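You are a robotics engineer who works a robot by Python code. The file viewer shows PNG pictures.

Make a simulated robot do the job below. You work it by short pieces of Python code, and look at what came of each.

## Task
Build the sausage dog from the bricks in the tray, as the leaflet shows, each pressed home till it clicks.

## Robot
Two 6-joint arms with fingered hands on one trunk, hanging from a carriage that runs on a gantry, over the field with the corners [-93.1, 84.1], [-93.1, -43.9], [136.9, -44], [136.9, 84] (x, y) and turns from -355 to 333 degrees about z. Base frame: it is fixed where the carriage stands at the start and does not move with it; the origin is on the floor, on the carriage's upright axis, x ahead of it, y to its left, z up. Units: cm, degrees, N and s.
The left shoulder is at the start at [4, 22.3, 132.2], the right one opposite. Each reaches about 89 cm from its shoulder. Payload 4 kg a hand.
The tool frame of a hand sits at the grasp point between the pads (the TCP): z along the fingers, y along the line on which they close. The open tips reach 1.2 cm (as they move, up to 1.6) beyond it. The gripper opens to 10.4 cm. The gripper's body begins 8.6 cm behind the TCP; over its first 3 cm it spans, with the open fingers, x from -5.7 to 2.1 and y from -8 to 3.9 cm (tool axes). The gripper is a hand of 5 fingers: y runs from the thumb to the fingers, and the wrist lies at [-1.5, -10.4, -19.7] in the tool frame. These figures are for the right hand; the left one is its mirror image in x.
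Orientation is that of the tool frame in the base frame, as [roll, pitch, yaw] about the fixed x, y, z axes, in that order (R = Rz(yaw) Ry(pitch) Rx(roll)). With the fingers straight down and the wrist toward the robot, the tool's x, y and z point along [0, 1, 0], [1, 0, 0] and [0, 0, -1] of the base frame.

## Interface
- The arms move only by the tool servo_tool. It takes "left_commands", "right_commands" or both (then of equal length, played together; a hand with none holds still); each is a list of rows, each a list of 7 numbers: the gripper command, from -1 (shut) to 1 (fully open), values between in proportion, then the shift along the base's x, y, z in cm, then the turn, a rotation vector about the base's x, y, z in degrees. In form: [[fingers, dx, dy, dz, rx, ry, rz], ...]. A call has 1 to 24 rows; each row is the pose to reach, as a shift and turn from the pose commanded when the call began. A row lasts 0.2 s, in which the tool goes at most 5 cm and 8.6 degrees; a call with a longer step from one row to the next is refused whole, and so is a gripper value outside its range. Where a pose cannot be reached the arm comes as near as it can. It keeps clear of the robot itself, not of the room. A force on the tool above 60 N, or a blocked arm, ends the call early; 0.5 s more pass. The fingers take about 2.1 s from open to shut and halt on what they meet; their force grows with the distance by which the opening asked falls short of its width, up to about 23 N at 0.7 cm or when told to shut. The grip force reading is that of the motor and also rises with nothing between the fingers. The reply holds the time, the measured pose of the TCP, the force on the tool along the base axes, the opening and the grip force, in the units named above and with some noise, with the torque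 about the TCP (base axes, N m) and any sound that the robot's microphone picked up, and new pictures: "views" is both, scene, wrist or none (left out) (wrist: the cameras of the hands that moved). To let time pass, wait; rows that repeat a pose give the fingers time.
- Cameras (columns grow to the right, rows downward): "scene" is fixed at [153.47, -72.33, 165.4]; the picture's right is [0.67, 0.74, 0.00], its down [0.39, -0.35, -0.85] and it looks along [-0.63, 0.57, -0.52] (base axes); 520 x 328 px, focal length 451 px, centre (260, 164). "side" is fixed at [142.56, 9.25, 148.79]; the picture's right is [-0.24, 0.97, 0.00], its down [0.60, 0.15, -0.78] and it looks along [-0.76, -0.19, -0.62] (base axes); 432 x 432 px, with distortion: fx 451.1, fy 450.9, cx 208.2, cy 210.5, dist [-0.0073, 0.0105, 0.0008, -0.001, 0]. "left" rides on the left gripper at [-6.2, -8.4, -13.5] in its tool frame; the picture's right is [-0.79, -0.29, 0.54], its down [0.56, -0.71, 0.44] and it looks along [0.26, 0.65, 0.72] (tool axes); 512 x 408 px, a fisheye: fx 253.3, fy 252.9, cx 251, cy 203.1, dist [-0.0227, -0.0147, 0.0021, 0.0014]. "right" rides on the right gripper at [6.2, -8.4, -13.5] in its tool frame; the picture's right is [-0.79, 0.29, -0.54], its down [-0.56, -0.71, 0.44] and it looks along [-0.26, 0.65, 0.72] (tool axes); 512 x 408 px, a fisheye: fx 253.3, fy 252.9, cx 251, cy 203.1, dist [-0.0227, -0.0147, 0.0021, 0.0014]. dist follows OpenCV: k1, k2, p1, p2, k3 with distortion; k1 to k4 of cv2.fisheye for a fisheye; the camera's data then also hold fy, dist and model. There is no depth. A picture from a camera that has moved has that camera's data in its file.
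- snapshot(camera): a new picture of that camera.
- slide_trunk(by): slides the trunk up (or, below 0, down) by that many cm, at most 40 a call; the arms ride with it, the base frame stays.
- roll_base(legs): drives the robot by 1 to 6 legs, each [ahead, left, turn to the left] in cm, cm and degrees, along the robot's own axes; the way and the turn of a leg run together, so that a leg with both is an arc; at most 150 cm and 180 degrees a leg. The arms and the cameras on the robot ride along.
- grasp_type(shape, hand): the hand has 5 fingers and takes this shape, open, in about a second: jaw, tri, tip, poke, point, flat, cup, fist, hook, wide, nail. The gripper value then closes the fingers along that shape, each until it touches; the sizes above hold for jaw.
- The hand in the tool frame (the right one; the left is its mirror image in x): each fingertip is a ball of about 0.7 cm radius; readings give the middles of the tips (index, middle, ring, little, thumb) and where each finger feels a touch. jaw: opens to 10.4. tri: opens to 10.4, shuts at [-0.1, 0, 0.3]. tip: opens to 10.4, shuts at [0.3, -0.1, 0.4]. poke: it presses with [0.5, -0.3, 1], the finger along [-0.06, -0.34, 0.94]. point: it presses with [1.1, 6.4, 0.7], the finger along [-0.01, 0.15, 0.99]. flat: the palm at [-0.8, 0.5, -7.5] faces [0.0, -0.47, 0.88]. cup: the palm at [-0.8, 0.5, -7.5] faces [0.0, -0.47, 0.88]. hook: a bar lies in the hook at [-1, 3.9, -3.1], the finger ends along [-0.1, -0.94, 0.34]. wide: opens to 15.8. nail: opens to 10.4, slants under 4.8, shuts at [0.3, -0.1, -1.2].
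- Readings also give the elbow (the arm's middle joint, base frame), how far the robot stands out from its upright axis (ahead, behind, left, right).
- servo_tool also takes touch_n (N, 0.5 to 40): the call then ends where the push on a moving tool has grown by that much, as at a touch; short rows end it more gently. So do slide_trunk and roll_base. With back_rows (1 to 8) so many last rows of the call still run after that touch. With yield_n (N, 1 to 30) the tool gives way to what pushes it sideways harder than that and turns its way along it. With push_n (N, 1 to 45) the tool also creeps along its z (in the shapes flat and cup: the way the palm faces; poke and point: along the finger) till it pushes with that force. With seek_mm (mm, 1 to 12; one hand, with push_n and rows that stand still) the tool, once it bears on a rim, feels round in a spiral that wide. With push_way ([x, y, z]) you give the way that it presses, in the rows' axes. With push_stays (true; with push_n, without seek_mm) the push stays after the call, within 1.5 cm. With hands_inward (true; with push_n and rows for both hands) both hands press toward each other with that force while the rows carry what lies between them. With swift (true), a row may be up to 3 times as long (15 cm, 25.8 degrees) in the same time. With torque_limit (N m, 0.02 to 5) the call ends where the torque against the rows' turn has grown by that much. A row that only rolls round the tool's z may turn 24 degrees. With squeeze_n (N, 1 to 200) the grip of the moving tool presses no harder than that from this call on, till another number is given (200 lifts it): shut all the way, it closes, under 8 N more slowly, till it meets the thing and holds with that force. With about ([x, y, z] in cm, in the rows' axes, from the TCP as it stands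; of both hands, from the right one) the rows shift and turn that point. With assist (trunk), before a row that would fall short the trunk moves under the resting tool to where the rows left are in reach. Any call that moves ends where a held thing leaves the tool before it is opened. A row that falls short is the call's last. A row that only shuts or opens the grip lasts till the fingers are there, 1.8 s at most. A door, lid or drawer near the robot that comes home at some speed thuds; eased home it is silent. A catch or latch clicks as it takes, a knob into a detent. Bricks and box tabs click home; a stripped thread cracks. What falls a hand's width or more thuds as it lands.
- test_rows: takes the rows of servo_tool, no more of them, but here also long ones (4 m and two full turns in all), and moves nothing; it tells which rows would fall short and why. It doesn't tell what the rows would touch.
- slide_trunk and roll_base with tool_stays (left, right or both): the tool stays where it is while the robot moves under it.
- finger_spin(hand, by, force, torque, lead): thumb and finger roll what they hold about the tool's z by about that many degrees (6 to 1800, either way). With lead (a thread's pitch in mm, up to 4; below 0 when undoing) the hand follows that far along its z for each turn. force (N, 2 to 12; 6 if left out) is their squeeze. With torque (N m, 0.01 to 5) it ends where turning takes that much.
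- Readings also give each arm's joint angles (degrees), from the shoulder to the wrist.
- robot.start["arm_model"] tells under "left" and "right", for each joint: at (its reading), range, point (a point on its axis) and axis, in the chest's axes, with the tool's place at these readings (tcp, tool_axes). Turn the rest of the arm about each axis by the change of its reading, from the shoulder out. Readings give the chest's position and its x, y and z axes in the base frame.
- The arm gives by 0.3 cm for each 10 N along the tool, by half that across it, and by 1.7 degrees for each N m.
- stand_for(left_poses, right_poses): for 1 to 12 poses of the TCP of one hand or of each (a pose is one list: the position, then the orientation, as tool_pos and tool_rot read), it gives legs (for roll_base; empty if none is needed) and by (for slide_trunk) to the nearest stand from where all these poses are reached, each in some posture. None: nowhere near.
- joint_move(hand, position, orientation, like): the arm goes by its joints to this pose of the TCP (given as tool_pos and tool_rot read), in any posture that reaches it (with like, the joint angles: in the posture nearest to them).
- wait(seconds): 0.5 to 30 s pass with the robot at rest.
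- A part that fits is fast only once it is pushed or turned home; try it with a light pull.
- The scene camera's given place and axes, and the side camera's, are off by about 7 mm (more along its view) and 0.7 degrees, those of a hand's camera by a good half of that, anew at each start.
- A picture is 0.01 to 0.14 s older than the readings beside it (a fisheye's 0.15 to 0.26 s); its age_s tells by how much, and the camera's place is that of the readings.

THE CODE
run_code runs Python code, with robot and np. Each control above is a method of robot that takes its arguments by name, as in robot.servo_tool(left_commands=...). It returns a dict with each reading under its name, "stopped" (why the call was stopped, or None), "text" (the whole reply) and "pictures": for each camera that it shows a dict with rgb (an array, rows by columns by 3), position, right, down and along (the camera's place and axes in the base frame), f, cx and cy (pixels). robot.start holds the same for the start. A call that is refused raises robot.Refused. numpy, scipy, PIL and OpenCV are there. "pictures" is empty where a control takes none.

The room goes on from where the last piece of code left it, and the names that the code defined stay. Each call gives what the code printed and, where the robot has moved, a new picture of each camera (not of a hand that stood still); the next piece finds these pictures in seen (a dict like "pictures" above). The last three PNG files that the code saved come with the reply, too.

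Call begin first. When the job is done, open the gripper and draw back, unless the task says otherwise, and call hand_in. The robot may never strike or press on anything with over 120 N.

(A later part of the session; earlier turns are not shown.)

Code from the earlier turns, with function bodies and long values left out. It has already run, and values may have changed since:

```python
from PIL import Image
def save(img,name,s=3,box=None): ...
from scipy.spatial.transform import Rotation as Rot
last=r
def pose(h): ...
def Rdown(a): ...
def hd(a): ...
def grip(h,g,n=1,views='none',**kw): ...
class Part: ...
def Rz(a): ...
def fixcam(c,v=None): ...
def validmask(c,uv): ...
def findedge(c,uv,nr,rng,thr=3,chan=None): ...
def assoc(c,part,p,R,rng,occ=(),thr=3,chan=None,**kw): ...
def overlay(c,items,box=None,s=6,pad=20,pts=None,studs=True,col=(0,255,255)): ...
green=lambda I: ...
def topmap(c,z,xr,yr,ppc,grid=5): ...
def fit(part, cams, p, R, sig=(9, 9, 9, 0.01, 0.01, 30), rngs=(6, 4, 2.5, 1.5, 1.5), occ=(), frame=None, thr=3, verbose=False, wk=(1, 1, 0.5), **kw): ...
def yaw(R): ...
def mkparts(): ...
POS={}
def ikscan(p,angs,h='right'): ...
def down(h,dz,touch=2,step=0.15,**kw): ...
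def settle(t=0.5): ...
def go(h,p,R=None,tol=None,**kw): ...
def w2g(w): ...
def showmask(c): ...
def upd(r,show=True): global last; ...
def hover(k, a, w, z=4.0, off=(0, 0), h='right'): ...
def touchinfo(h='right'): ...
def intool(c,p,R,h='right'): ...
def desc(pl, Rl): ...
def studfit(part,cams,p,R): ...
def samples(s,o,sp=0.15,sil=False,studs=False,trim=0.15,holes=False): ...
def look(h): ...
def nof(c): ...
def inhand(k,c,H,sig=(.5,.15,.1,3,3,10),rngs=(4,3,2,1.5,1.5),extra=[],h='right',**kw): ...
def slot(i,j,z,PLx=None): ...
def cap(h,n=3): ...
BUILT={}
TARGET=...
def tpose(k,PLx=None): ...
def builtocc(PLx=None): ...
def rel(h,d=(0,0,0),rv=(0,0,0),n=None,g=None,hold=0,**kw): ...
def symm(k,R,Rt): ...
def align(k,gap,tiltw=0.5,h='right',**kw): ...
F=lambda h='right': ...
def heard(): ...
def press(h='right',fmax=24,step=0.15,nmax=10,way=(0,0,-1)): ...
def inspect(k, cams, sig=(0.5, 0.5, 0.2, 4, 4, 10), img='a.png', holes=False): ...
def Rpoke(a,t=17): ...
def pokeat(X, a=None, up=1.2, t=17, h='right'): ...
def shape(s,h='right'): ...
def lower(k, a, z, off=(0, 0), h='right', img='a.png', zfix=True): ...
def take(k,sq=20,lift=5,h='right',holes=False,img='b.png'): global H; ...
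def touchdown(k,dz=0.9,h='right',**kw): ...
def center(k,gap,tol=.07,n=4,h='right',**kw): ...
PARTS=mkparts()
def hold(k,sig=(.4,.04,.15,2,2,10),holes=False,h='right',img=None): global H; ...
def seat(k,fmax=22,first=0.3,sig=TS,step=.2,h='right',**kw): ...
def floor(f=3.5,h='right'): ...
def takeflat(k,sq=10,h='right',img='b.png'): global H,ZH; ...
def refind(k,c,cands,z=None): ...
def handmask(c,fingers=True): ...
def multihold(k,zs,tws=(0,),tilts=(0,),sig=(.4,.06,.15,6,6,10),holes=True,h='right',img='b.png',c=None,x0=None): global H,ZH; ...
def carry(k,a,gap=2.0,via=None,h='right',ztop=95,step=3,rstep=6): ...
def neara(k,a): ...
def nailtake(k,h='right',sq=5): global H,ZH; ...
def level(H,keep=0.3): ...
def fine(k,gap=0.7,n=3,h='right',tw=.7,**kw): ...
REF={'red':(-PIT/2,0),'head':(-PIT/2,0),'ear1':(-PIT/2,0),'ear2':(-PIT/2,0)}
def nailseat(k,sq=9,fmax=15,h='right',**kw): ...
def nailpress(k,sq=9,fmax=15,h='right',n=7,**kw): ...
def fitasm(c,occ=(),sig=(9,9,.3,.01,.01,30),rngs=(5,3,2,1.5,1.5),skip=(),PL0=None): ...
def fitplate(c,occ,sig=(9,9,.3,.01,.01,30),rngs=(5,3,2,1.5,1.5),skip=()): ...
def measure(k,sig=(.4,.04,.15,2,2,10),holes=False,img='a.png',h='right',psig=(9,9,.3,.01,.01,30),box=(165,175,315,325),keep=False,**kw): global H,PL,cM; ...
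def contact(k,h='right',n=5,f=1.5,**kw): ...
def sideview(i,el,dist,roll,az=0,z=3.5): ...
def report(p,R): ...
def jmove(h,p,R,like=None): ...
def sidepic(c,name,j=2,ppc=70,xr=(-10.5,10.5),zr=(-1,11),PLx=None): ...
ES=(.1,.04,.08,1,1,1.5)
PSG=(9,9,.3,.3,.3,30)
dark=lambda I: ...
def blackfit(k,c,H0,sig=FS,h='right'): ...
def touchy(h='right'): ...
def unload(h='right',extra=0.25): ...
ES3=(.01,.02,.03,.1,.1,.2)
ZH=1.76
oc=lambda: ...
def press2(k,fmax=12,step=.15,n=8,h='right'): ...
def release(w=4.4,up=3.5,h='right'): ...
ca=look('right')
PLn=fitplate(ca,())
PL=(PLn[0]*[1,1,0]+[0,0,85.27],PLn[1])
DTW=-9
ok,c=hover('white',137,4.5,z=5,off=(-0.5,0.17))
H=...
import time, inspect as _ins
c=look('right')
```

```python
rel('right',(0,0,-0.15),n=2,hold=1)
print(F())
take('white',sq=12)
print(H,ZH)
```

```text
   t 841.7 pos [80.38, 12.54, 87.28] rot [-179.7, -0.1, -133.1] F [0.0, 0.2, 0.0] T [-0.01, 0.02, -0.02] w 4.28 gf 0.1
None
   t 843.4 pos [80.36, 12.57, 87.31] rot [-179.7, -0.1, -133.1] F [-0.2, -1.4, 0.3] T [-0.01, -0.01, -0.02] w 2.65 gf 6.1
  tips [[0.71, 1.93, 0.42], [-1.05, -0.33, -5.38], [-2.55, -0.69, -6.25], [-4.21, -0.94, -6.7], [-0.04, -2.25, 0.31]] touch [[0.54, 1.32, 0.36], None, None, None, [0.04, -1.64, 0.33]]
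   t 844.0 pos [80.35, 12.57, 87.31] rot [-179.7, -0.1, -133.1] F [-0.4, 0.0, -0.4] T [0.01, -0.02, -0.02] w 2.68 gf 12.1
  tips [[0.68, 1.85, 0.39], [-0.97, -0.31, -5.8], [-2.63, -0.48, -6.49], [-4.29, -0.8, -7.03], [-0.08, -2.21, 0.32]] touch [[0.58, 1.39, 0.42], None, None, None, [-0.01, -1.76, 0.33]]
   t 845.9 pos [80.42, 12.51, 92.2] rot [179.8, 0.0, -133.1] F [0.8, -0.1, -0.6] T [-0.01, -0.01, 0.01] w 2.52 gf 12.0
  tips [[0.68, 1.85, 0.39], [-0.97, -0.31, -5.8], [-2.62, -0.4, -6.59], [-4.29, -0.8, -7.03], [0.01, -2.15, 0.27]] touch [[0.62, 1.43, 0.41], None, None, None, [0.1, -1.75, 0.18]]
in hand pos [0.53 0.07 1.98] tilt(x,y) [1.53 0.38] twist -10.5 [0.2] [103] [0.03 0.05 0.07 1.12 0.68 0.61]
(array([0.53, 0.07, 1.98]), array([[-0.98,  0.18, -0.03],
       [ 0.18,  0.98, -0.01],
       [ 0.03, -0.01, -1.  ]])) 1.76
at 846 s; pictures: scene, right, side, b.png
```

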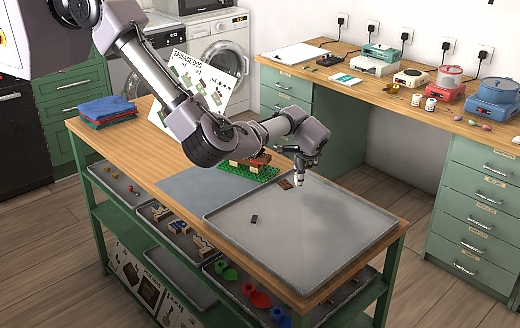

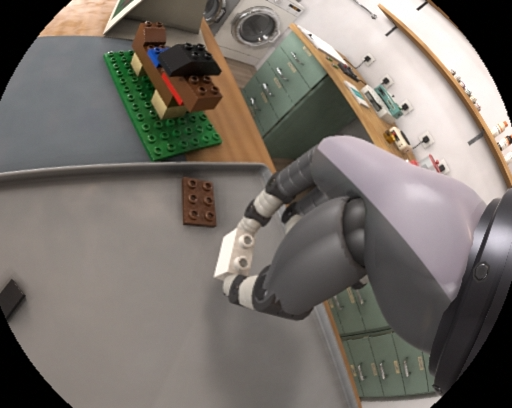

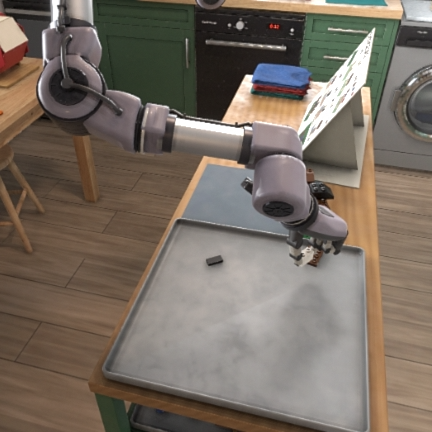

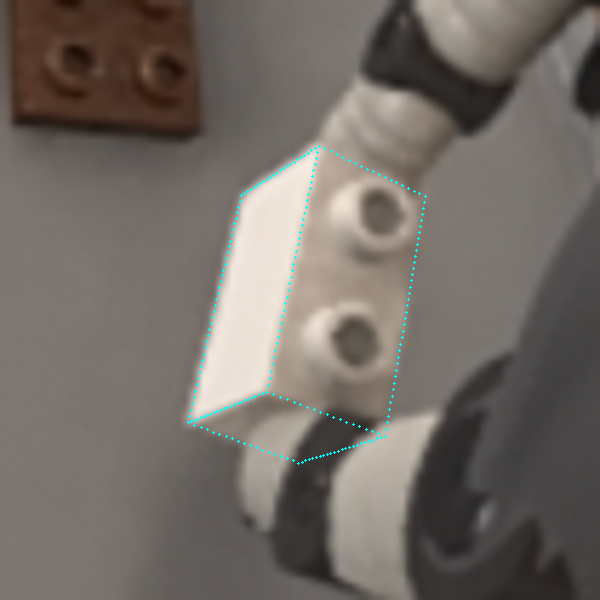

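```python
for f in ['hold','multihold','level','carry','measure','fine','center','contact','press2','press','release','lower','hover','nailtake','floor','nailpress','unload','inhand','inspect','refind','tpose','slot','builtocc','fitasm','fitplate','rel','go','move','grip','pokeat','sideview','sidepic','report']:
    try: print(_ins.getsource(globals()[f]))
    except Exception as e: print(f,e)
print(TARGET, REF, BUILT, POS, PL)
```

```text
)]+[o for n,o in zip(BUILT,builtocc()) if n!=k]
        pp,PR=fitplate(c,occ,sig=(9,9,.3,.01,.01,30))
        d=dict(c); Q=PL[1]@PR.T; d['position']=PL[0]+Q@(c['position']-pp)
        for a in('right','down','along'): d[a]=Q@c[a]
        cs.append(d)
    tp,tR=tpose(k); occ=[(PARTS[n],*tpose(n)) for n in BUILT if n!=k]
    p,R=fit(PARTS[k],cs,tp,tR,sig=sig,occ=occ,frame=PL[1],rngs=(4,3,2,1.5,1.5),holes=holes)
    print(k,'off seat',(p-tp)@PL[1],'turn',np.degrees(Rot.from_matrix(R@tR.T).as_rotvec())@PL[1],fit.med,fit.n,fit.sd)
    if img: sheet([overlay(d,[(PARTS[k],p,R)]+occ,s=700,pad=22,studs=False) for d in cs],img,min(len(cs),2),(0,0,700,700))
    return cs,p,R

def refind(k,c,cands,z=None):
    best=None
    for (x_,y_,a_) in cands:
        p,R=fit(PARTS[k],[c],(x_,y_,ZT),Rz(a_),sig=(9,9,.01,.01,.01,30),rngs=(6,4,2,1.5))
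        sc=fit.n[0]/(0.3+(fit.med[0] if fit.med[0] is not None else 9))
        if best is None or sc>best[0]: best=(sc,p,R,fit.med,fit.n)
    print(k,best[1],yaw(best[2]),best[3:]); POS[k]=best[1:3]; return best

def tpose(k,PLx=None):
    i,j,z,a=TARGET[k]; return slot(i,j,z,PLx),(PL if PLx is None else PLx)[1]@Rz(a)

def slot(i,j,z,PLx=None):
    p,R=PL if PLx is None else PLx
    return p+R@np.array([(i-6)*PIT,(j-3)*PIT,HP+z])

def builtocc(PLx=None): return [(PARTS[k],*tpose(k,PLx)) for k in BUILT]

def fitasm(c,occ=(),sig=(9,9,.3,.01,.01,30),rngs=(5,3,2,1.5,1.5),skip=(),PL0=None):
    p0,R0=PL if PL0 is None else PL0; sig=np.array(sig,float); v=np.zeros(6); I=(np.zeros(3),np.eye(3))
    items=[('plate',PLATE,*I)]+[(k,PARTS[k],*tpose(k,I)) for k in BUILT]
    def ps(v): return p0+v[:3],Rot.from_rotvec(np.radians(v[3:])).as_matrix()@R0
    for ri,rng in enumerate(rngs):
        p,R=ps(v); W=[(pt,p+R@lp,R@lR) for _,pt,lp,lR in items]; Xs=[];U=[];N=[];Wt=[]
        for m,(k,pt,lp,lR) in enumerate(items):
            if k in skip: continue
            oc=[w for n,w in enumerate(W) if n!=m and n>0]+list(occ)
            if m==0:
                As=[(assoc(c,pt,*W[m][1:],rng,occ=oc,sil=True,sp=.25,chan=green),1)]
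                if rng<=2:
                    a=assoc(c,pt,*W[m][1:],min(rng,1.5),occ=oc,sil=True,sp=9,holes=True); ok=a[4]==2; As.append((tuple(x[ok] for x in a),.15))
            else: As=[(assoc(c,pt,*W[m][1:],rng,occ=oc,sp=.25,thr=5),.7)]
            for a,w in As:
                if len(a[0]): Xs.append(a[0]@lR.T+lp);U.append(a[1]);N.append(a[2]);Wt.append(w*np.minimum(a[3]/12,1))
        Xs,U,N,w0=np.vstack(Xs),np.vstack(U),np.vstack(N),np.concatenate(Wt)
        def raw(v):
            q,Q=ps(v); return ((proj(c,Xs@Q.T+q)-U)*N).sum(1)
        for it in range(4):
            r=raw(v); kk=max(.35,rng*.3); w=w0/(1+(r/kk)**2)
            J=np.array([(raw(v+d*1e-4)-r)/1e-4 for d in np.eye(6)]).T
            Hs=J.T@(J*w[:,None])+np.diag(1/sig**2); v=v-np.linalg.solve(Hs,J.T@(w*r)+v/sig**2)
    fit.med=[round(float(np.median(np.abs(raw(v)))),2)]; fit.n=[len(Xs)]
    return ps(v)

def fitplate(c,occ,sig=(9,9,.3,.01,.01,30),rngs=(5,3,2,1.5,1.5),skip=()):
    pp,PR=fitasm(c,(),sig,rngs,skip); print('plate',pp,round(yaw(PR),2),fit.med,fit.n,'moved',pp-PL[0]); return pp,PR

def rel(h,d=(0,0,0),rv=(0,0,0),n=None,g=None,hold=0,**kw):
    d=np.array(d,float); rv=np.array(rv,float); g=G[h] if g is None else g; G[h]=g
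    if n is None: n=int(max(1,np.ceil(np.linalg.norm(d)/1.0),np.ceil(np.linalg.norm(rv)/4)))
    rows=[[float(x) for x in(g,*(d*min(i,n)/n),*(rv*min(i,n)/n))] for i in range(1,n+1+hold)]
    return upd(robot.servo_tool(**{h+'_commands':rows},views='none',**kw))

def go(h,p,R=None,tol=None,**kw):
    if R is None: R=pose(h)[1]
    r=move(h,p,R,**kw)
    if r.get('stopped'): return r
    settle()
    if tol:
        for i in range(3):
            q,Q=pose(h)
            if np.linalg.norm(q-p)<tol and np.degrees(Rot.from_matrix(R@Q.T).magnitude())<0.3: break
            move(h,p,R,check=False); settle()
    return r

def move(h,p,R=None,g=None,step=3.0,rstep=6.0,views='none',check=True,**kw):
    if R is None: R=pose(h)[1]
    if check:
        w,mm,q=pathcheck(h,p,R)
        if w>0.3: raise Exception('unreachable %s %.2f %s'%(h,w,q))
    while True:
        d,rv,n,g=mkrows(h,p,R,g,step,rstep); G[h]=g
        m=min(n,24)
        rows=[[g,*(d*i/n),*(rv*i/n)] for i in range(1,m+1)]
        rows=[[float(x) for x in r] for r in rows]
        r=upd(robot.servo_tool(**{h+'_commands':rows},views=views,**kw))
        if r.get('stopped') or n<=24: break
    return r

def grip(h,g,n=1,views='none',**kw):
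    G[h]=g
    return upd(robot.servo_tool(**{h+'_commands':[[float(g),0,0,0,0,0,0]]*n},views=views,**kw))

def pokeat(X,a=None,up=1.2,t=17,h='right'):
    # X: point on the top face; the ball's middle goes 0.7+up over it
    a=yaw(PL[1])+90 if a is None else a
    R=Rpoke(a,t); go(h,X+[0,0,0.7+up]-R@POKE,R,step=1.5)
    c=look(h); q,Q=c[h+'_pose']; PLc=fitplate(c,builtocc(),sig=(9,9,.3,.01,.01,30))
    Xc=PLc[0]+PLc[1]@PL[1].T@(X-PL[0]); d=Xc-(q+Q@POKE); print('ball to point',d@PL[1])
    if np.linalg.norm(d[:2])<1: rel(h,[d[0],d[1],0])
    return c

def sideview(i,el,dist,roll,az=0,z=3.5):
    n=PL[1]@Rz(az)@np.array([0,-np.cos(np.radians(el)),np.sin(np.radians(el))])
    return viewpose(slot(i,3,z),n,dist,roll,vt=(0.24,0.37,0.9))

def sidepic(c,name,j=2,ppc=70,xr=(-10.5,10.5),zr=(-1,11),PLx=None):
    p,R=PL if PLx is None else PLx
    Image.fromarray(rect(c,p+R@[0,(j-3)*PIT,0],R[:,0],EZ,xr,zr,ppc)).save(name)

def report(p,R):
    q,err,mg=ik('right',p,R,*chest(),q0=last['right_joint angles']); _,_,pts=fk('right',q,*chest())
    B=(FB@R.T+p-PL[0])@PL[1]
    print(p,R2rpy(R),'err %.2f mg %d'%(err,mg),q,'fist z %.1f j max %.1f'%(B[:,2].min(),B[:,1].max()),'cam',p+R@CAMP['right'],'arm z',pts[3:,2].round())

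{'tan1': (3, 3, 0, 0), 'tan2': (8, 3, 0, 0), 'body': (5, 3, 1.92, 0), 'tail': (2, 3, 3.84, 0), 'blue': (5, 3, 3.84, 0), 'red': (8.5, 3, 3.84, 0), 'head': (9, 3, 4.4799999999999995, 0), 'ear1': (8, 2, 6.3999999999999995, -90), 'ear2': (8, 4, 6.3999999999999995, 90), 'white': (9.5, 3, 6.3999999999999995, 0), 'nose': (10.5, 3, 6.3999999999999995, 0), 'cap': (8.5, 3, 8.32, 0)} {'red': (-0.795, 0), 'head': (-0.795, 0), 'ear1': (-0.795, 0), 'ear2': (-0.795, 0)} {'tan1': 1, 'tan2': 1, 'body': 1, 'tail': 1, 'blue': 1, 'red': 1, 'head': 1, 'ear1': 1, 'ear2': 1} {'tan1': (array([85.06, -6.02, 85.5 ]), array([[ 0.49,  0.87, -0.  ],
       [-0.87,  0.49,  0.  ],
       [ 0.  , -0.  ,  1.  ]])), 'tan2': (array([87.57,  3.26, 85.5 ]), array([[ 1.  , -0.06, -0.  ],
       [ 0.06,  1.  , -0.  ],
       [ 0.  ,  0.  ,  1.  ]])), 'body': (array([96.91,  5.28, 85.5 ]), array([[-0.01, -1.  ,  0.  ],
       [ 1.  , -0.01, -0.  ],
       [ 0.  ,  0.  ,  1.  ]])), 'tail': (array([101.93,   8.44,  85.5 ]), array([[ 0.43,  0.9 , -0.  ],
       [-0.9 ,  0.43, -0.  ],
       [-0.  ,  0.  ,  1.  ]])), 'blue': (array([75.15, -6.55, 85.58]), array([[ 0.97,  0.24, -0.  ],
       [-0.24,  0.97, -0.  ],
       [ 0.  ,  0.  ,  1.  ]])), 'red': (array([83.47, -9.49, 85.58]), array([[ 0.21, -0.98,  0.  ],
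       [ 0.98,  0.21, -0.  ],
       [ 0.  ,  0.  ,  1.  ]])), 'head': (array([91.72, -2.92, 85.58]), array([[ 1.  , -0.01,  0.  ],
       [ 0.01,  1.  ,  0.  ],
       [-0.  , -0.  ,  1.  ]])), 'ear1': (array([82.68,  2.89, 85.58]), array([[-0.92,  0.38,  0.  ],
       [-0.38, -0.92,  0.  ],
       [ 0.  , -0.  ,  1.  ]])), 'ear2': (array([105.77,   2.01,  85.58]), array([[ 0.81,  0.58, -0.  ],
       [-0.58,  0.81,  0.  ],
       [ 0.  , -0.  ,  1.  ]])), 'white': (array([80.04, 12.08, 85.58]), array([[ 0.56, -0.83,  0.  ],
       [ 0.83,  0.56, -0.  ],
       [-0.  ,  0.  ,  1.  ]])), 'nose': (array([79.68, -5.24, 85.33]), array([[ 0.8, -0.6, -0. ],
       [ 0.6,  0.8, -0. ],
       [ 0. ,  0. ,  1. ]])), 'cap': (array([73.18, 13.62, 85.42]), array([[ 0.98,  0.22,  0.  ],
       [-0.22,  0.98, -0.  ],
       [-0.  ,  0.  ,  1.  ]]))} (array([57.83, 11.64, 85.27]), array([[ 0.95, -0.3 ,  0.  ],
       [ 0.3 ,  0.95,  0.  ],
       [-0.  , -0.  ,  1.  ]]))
at 846 s; pictures: none, as the robot has not moved
```

```python
hold('white',sig=(.3,.04,.1,2,2,5),img='b.png')
q,Q=pose('right')
go('right',np.array([q[0],q[1],100.5]),Q,step=2.0)
carry('white',98,gap=3.2,ztop=100.5,step=2.5,rstep=5)
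F(); touchinfo()
d,rv,ab=measure('white',sig=ES,psig=PSG,box=(150,150,330,330))
```

```text
hand pos [ 0.63 -0.15  1.65] tilt(x,y) [ 1.06 -0.92] twist -9.5 ty -0.20238952288616563 [0.25] [102] [0.02 0.03 0.06 0.96 0.65 0.54]
   t 853.3 pos [63.55, 13.6, 97.2] rot [179.8, 0.0, -171.7] F [-0.5, -0.6, -0.3] T [0.01, 0.01, -0.01] w 2.56 gf 11.3
  tips [[0.68, 1.85, 0.39], [-0.97, -0.31, -5.8], [-2.62, -0.4, -6.59], [-4.29, -0.8, -7.03], [0.14, -2.16, 0.31]] touch [[0.65, 1.43, 0.37], None, None, None, [0.08, -1.7, 0.26]]
hand pos [ 0.64 -0.15  1.69] tilt(x,y) [ 1.28 -1.03] twist -9.2 ty -0.19 med [0.21] n [100] | plate [ 0.15  0.17 -0.09] 17.6 [0.27] 
   TO GO [ 0.23  0.02 -3.32] turn [ 0.72 -1.22  0.29]
at 854 s; pictures: scene, right, side, b.png, a.png
```

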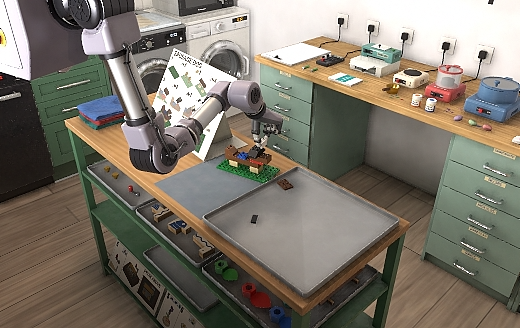

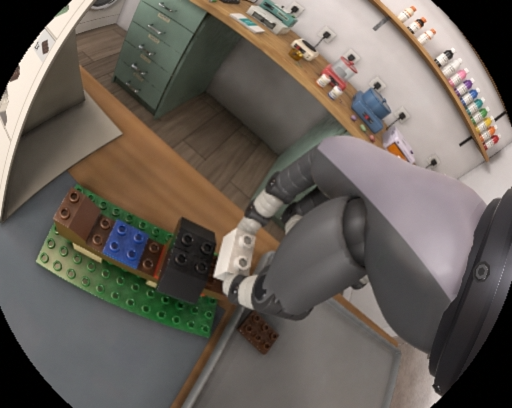

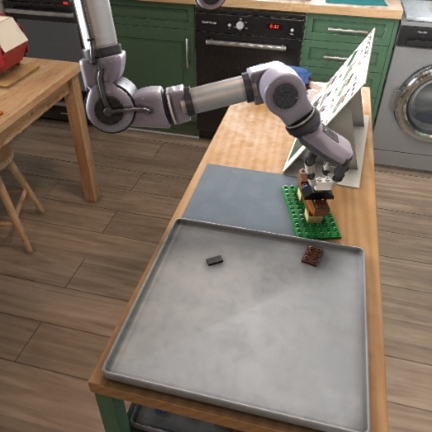

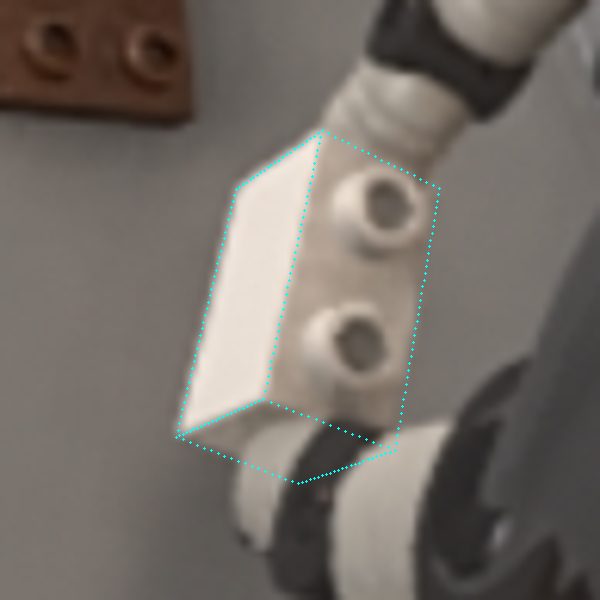

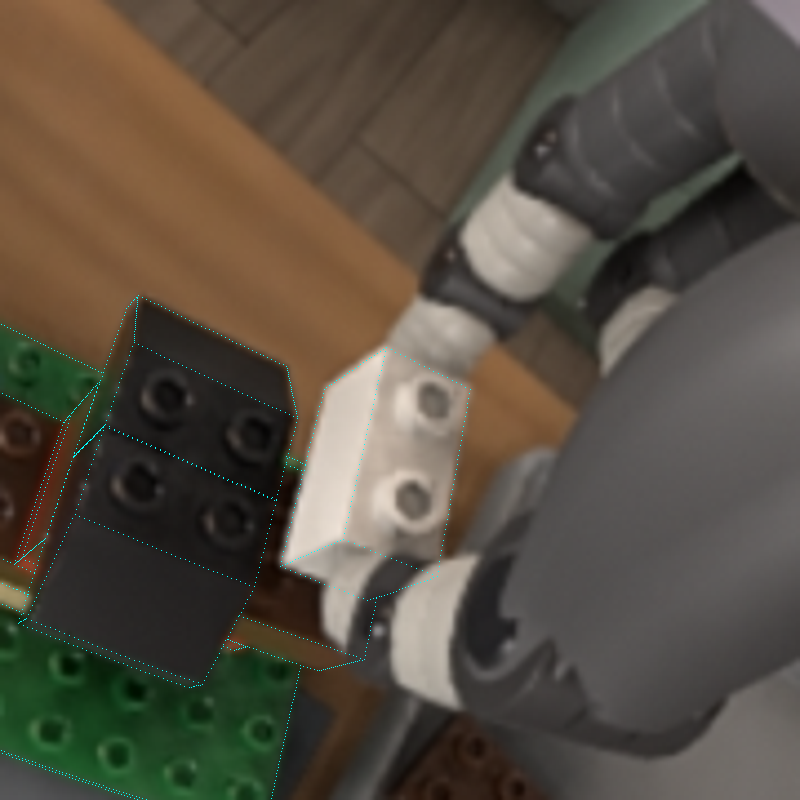

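```python
I_=PL[1][:,0]; J_=PL[1][:,1]
rel('right',np.array([d[0],d[1],0])+0.25*I_,rv*[.7,.7,1],about=[float(x) for x in ab],hold=1)
d,rv,ab=measure('white',sig=ES,psig=PSG,box=(150,150,330,330),img=None)
rel('right',(0,0,d[2]+1.0),n=10,touch_n=3); F(); print(last.get('stopped'))
d,rv,ab=measure('white',sig=ES,psig=PSG,box=(165,175,315,325))
```

```text
hand pos [ 0.58 -0.16  1.68] tilt(x,y) [ 1.27 -1.3 ] twist -10.6 ty -0.21 med [0.27] n [102] | plate [-0.08  0.13  0.1 ] 17.7 [0.27] 
   TO GO [-0.38  0.04 -3.34] turn [ 0.48 -0.44 -1.11]
   t 857.4 pos [63.95, 13.7, 94.97] rot [179.2, 0.7, -171.8] F [-0.5, 0.0, 0.3] T [0.02, 0.01, -0.02] w 2.55 gf 12.0
None
hand pos [ 0.63 -0.18  1.66] tilt(x,y) [ 0.33 -1.42] twist -9.7 ty -0.22 med [0.34] n [101] | plate [-0.05  0.27 -0.02] 17.6 [0.33] 
   TO GO [-0.22  0.08 -0.96] turn [ 0.7   0.44 -0.23]
at 858 s; pictures: scene, right, side, a.png
```

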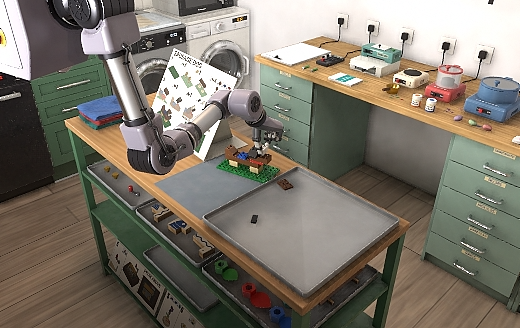

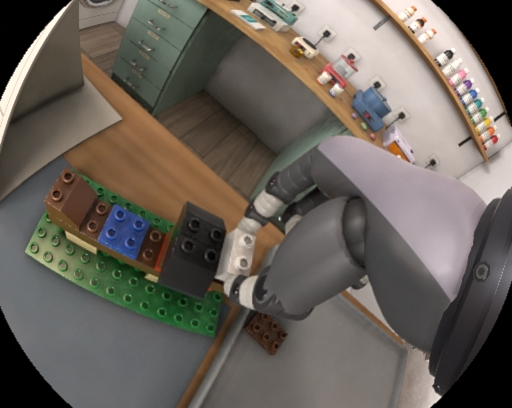

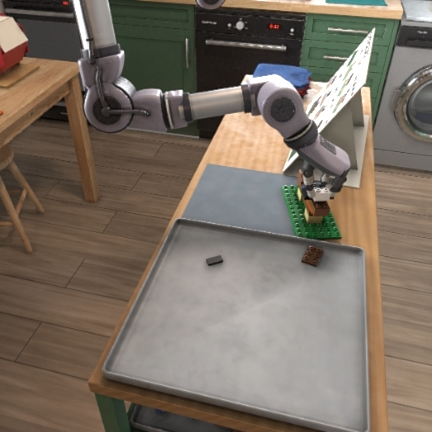

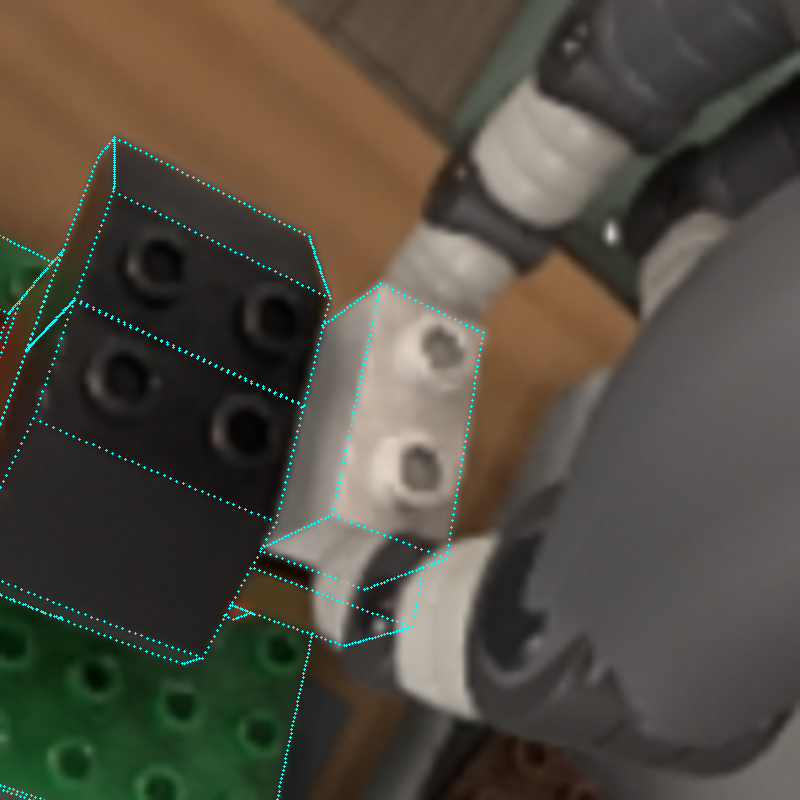

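```python
rel('right',np.array([d[0],d[1],d[2]+0.7])*[.85,.85,1],rv*[.5,.5,.5],about=[float(x) for x in ab],n=2,hold=3); F()
kw=dict(sig=ES3,psig=PSG,keep=True,occ=builtocc(measure.PL))
d,rv,ab=measure('white',**kw)
d,rv,ab=measure('white',**kw)
```

```text
t 859.1 pos [63.87, 13.76, 94.61] rot [179.2, 0.7, -171.8] F [0.5, 0.5, -0.1] T [0.0, -0.02, 0.01] w 2.55 gf 11.9
hand pos [ 0.62 -0.18  1.7 ] tilt(x,y) [ 0.36 -1.43] twist -9.7 ty -0.20 med [0.33] n [75] | plate [ 0.19  0.12 -0.07] 17.6 [0.31] 
   TO GO [-0.09  0.04 -0.61] turn [ 0.75  0.45 -0.2 ]
hand pos [ 0.62 -0.2   1.7 ] tilt(x,y) [ 0.36 -1.44] twist -9.7 ty -0.23 med [0.44] n [75] | plate [ 0.19  0.12 -0.07] 17.6 [0.31] 
   TO GO [-0.09  0.06 -0.61] turn [ 0.77  0.45 -0.2 ]
at 860 s; pictures: scene, right, side, a.png
```

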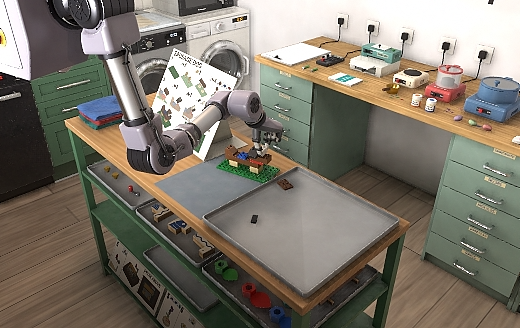

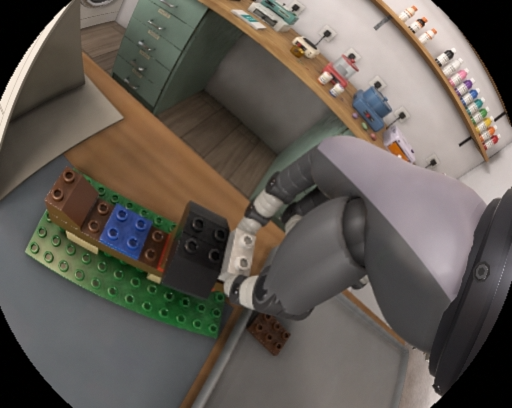

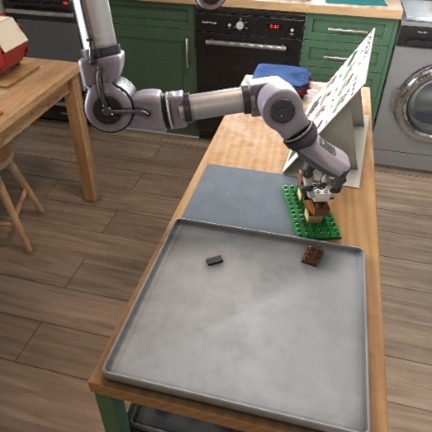

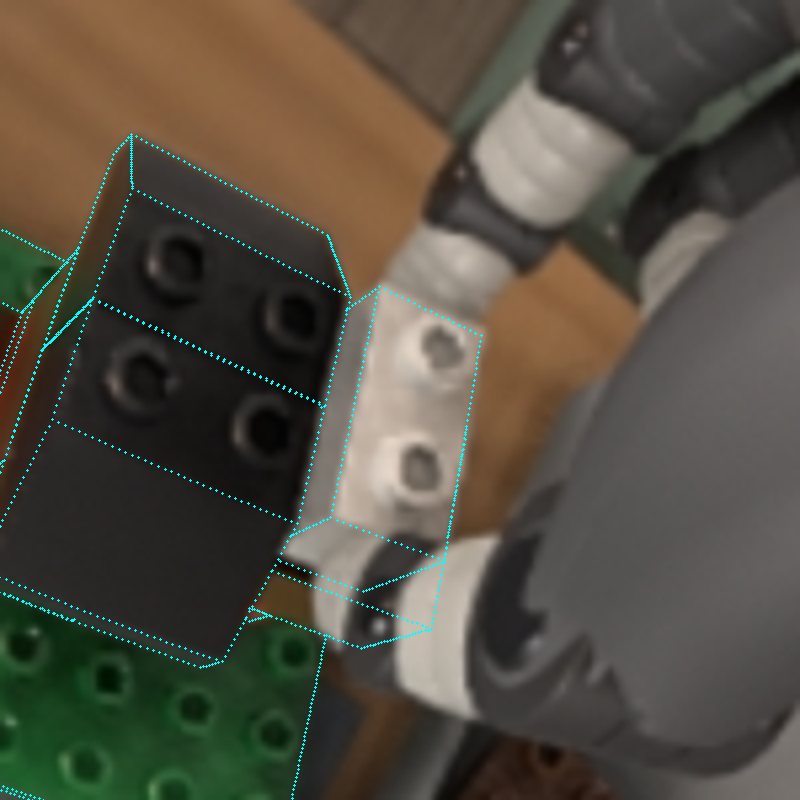

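```python
rel('right',-0.05*I_+0.06*J_,n=1,hold=3); F()
d,dc=contact('white',**kw)
```

```text
t 861.2 pos [63.7, 13.72, 94.68] rot [179.2, 0.7, -171.8] F [0.3, -0.4, -0.9] T [0.03, 0.0, -0.01] w 2.55 gf 12.3
   t 865.9 pos [63.74, 13.67, 94.17] rot [179.1, 0.7, -171.8] F [0.1, 0.0, 3.3] T [-0.02, 0.01, -0.01] w 2.47 gf 11.8
hand pos [ 0.62 -0.09  1.69] tilt(x,y) [ 0.37 -1.43] twist -9.7 ty -0.10 med [0.42] n [63] | plate [-0.03  0.2   0.04] 17.7 [0.32] 
   TO GO [-0.11 -0.16 -0.23] turn [ 0.66  0.35 -0.2 ]
   with contact depth [-0.07 -0.12 -0.3 ]
at 867 s; pictures: scene, right, side, a.png
```

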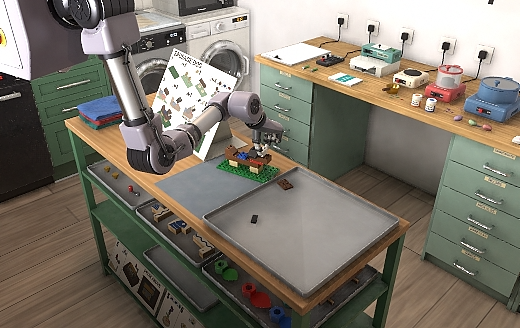

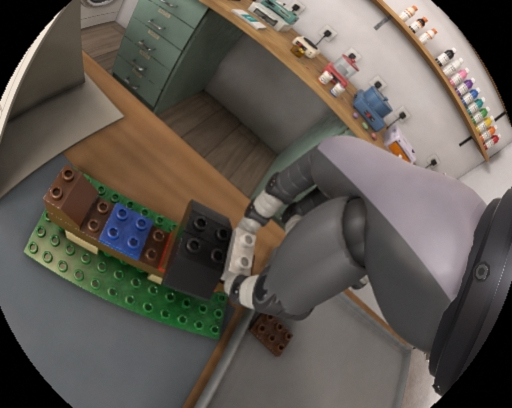

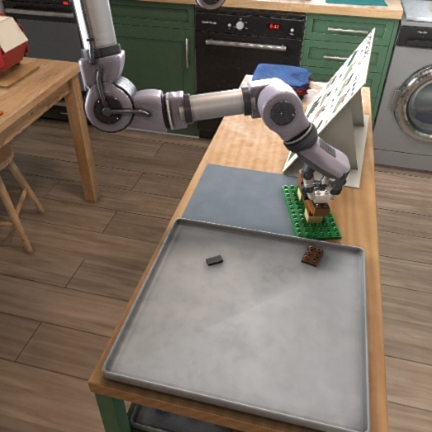

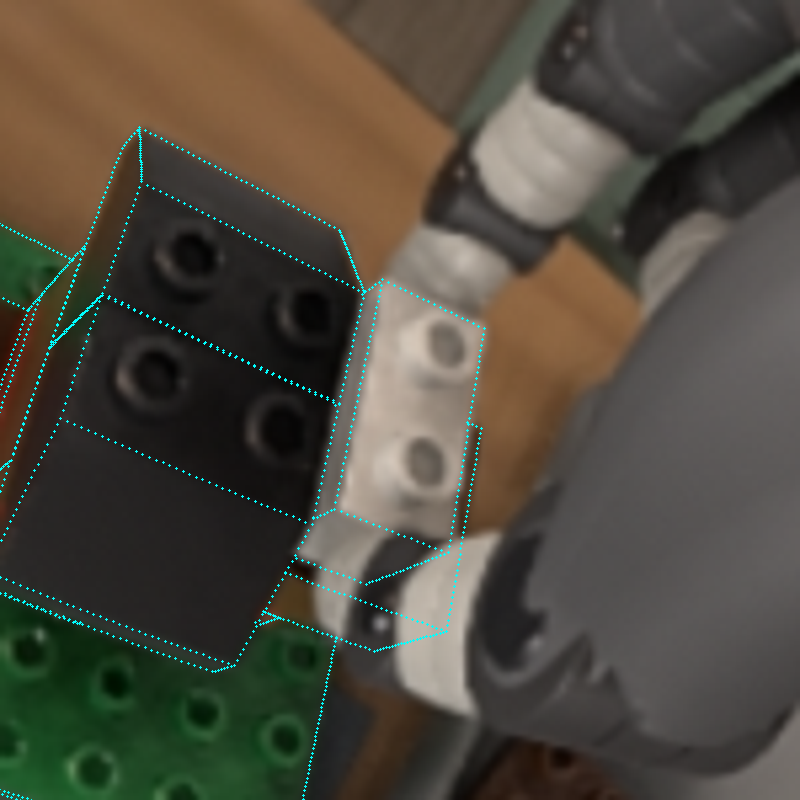

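```python
ck=press2('white',fmax=9.5,step=.13,n=6)
print('click',ck)
d,rv,ab=measure('white',**kw)
```

```text
t 867.4 pos [63.75, 13.72, 94.14] rot [179.1, 0.7, -171.8] F [0.5, -1.2, 6.6] T [-0.03, 0.02, 0.03] w 2.44 gf 12.5
       [[0.65, 1.5, 0.41], None, None, None, [0.13, -1.65, 0.31]]
   t 868.3 pos [63.85, 13.87, 94.1] rot [178.7, 0.6, -171.7] F [-0.3, -1.1, 9.6] T [-0.03, -0.01, -0.03] w 2.5 gf 12.4
       [[0.63, 1.45, 0.42], None, None, None, [0.09, -1.62, 0.34]]
   t 869.2 pos [63.87, 13.89, 94.07] rot [178.7, 0.6, -171.7] F [-0.1, -1.4, 9.8] T [-0.03, 0.0, 0.02] w 2.49 gf 11.8
       [[0.62, 1.47, 0.42], None, None, None, [0.11, -1.59, 0.26]]
click False
hand pos [ 0.62 -0.08  1.71] tilt(x,y) [ 0.36 -1.43] twist -9.7 ty -0.10 med [0.97] n [61] | plate [0.   0.12 0.03] 17.7 [0.32] 
   TO GO [-0.15 -0.2  -0.13] turn [ 0.26  0.42 -0.27]
at 870 s; pictures: scene, side, a.png
```

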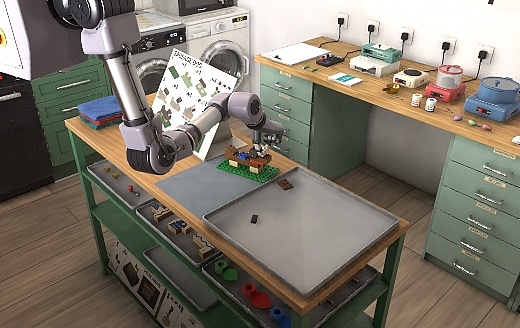

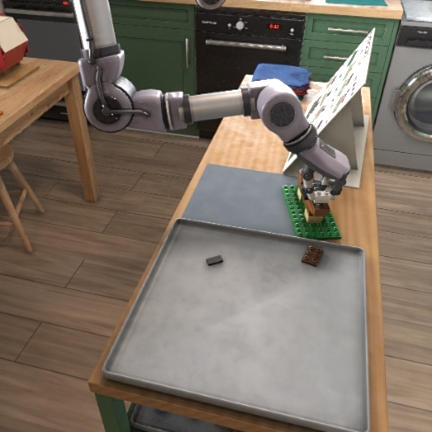

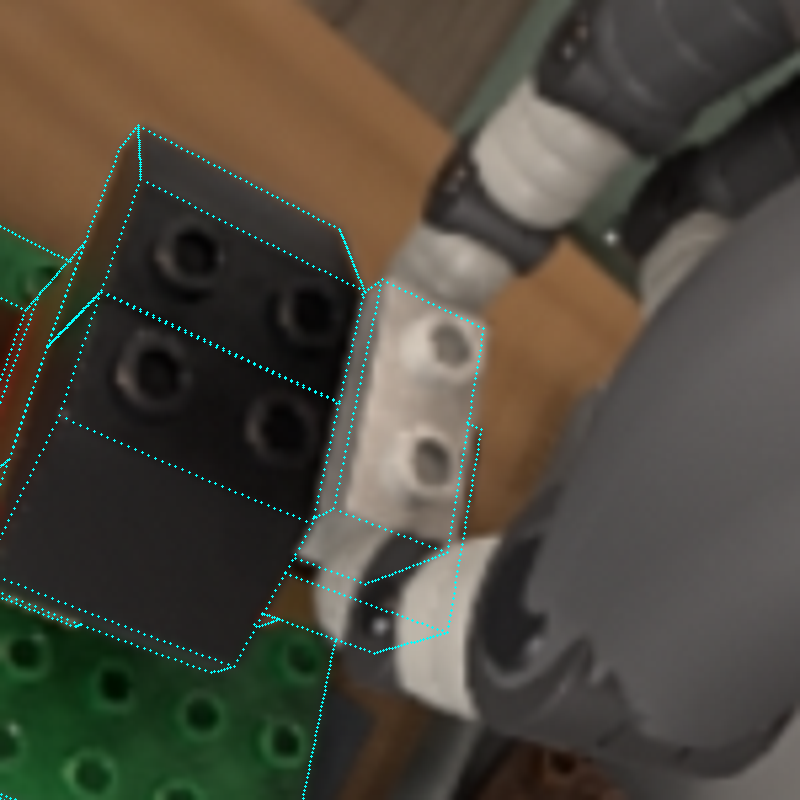

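```python
unload(extra=0.15)
c=look('right'); touchinfo()
multihold('white',zs=(1.4,1.55,1.7),tws=(-10,),tilts=(-4,0,4),sig=(.3,.1,.15,4,4,5),holes=True,c=c,img=None)
q,Q=c['right_pose']; PLc=fitasm(c,[(PARTS['white'],q+Q@H[0],Q@H[1])],PSG)
for z in (1.4,1.55,1.7):
    p,R=fit(PARTS['white'],[nof(c)],q+Q@np.array([H[0][0],H[0][1],z]),Q@H[1],sig=(.3,.2,.01,3,3,4),frame=Q,rngs=(3,2,1.5,1.5),holes=True,occ=builtocc(PLc))
    tp,tR=tpose('white',PLc); R=symm('white',R,tR)
    print(z,desc(*intool(c,p,R,'right')),fit.med,fit.n,'togo',(tp-p)@PLc[1],np.degrees(Rot.from_matrix(tR@R.T).as_rotvec())@PLc[1])
p,R=fit(PARTS['white'],[nof(c)],q+Q@H[0],Q@H[1],sig=(.3,.2,.2,3,3,4),frame=Q,rngs=(3,2,1.5,1.5),holes=True,occ=builtocc(PLc))
print(desc(*intool(c,p,R,'right')),fit.med,fit.n,'togo',(tp-p)@PLc[1])
save(overlay(c,[(PARTS['white'],p,R)]+builtocc(PLc),box=(180,205,280,305),s=9,studs=True),'a.png',1)
Image.fromarray(c['rgb']).crop((180,205,280,305)).resize((900,900),Image.BICUBIC).point(lambda v:int(255*(v/255)**.7)).save('b.png')
```

```text
t 871.9 pos [63.96, 13.72, 94.04] rot [178.9, 0.6, -171.8] F [-0.2, 0.9, -0.9] T [-0.01, 0.02, 0.0] w 2.44 gf 12.2
  tips [[0.74, 1.96, 0.47], [-0.97, -0.31, -5.8], [-2.62, -0.4, -6.59], [-4.29, -0.8, -7.03], [0.09, -2.15, 0.31]] touch [[0.63, 1.5, 0.49], None, None, None, [0.08, -1.61, 0.29]]
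  65 pos [ 0.58 -0.1   1.72] tilt(x,y) [-0.42 -1.8 ] twist -9.8 ([0.19], [99]) ty -0.09360454726566045
  65 pos [ 0.64 -0.13  1.66] tilt(x,y) [ 0.52 -1.78] twist -9.8 ([0.22], [100]) ty -0.09360454726566045
  65 pos [ 0.61 -0.1   1.71] tilt(x,y) [ 0.36 -1.75] twist -9.8 ([0.21], [101]) ty -0.09360454726566045
1.4 pos [ 0.75 -0.34  1.4 ] tilt(x,y) [ 0.64 -3.23] twist -9.2 [0.22] [81] togo [ 0.07  0.16 -0.56] [ 2.19 -0.14  0.29]
1.55 pos [ 0.67 -0.23  1.55] tilt(x,y) [ 0.15 -2.65] twist -9.4 [0.18] [84] togo [-0.03  0.05 -0.42] [1.7  0.44 0.17]
1.7 pos [ 0.59 -0.11  1.7 ] tilt(x,y) [-0.38 -1.99] twist -9.7 [0.18] [83] togo [-0.13 -0.05 -0.27] [ 1.14  1.06 -0.13]
pos [ 0.58 -0.1   1.73] tilt(x,y) [-0.47 -1.91] twist -9.7 [0.18] [83] togo [-0.14 -0.06 -0.25]
at 873 s; pictures: scene, side, a.png, b.png
```

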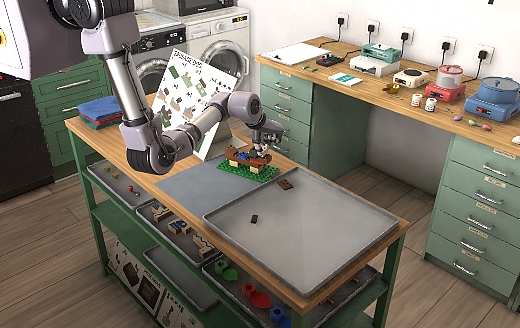

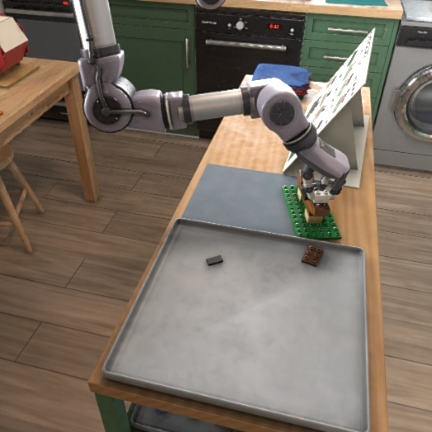

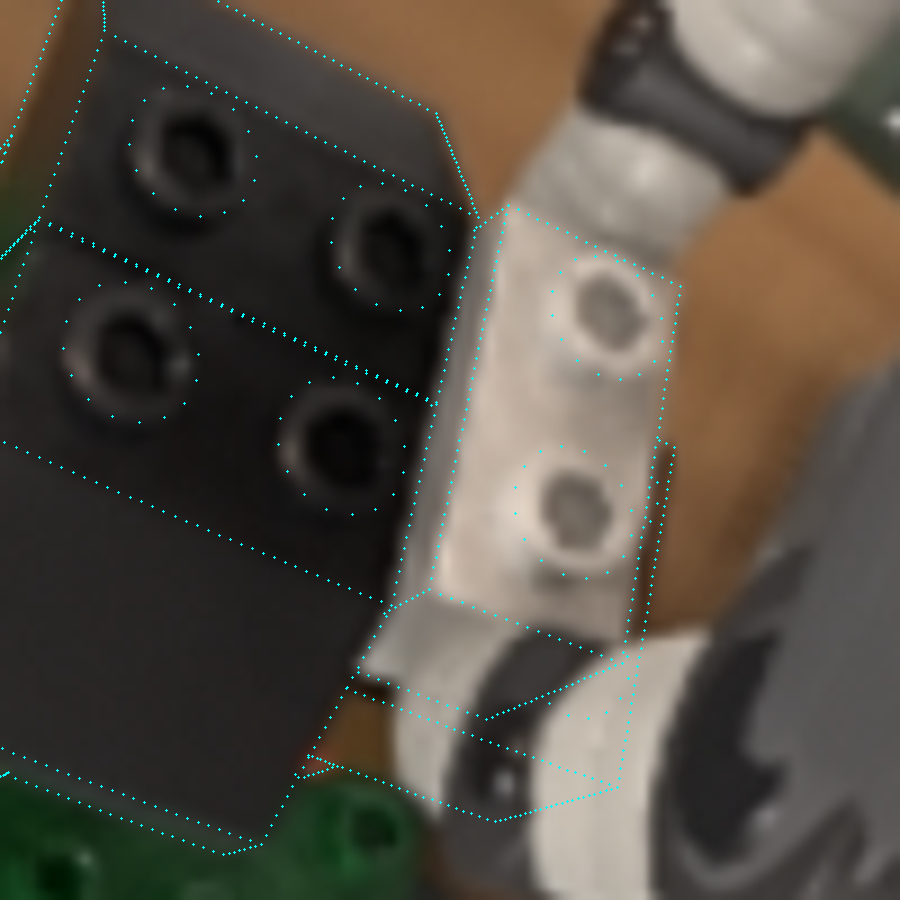

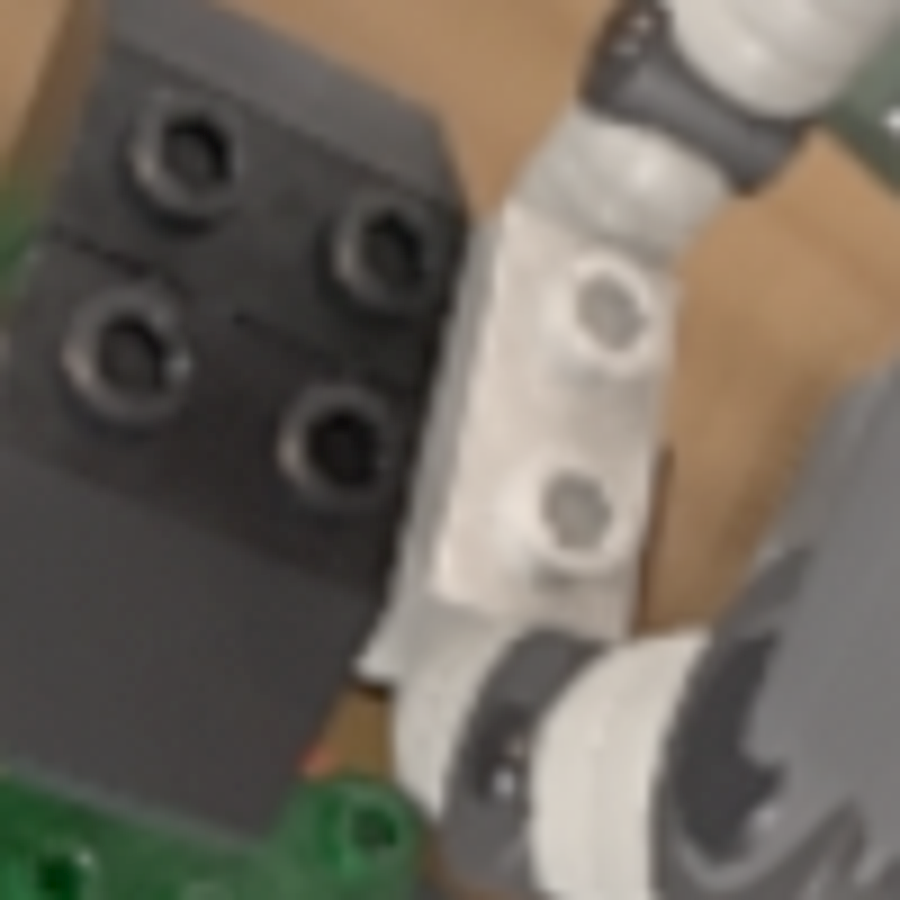

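```python
def relfit(k,z=None,img=None,box=(180,205,280,305)):
    global H
    c=look('right'); q,Q=c['right_pose']
    PLc=fitasm(c,[(PARTS[k],q+Q@H[0],Q@H[1])],PSG)
    z=H[0][2] if z is None else z
    p,R=fit(PARTS[k],[nof(c)],q+Q@np.array([H[0][0],H[0][1],z]),Q@H[1],sig=(.3,.2,.01,2,2,3),frame=Q,rngs=(3,2,1.5,1.5),holes=True,occ=builtocc(PLc))
    tp,tR=tpose(k,PLc); R=symm(k,R,tR); Hh=intool(c,p,R,'right')
    tt=np.array([0,0,PARTS[k].h if hasattr(PARTS[k],'h') else 1.92])
    print('hand',desc(*Hh),fit.med,fit.n,'| togo',(tp-p)@PLc[1],'top',(tp+tR@tt-p-R@tt)@PLc[1],'turn',np.degrees(Rot.from_matrix(tR@R.T).as_rotvec())@PLc[1],'| plate in tool',(tp-q)@Q)
    if img: save(overlay(c,[(PARTS[k],p,R)]+builtocc(PLc),box=box,s=9,studs=True),img,1)
    return c,p,R,PLc
c0=relfit('white',1.62)
rel('right',-0.15*I_,n=2,hold=3); F()
c1=relfit('white',1.62,img='a.png')
```

```text
hand pos [ 0.63 -0.17  1.62] tilt(x,y) [-0.09 -2.14] twist -9.7 [0.18] [83] | togo [-0.08 -0.   -0.35] top [-0.05 -0.04 -0.35] turn [ 1.23  0.77 -0.13] | plate in tool [ 0.72 -0.19  1.97]
   t 874.2 pos [63.72, 13.64, 94.27] rot [178.9, 0.7, -171.8] F [0.6, 0.5, 0.8] T [0.0, 0.04, 0.01] w 2.43 gf 12.4
hand pos [ 0.63 -0.17  1.62] tilt(x,y) [-0.25 -2.14] twist -9.9 [0.17] [81] | togo [-0.03  0.03 -0.36] top [ 0.   -0.01 -0.36] turn [ 1.23  0.95 -0.2 ] | plate in tool [ 0.67 -0.14  1.98]
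at 875 s; pictures: scene, side, a.png
```

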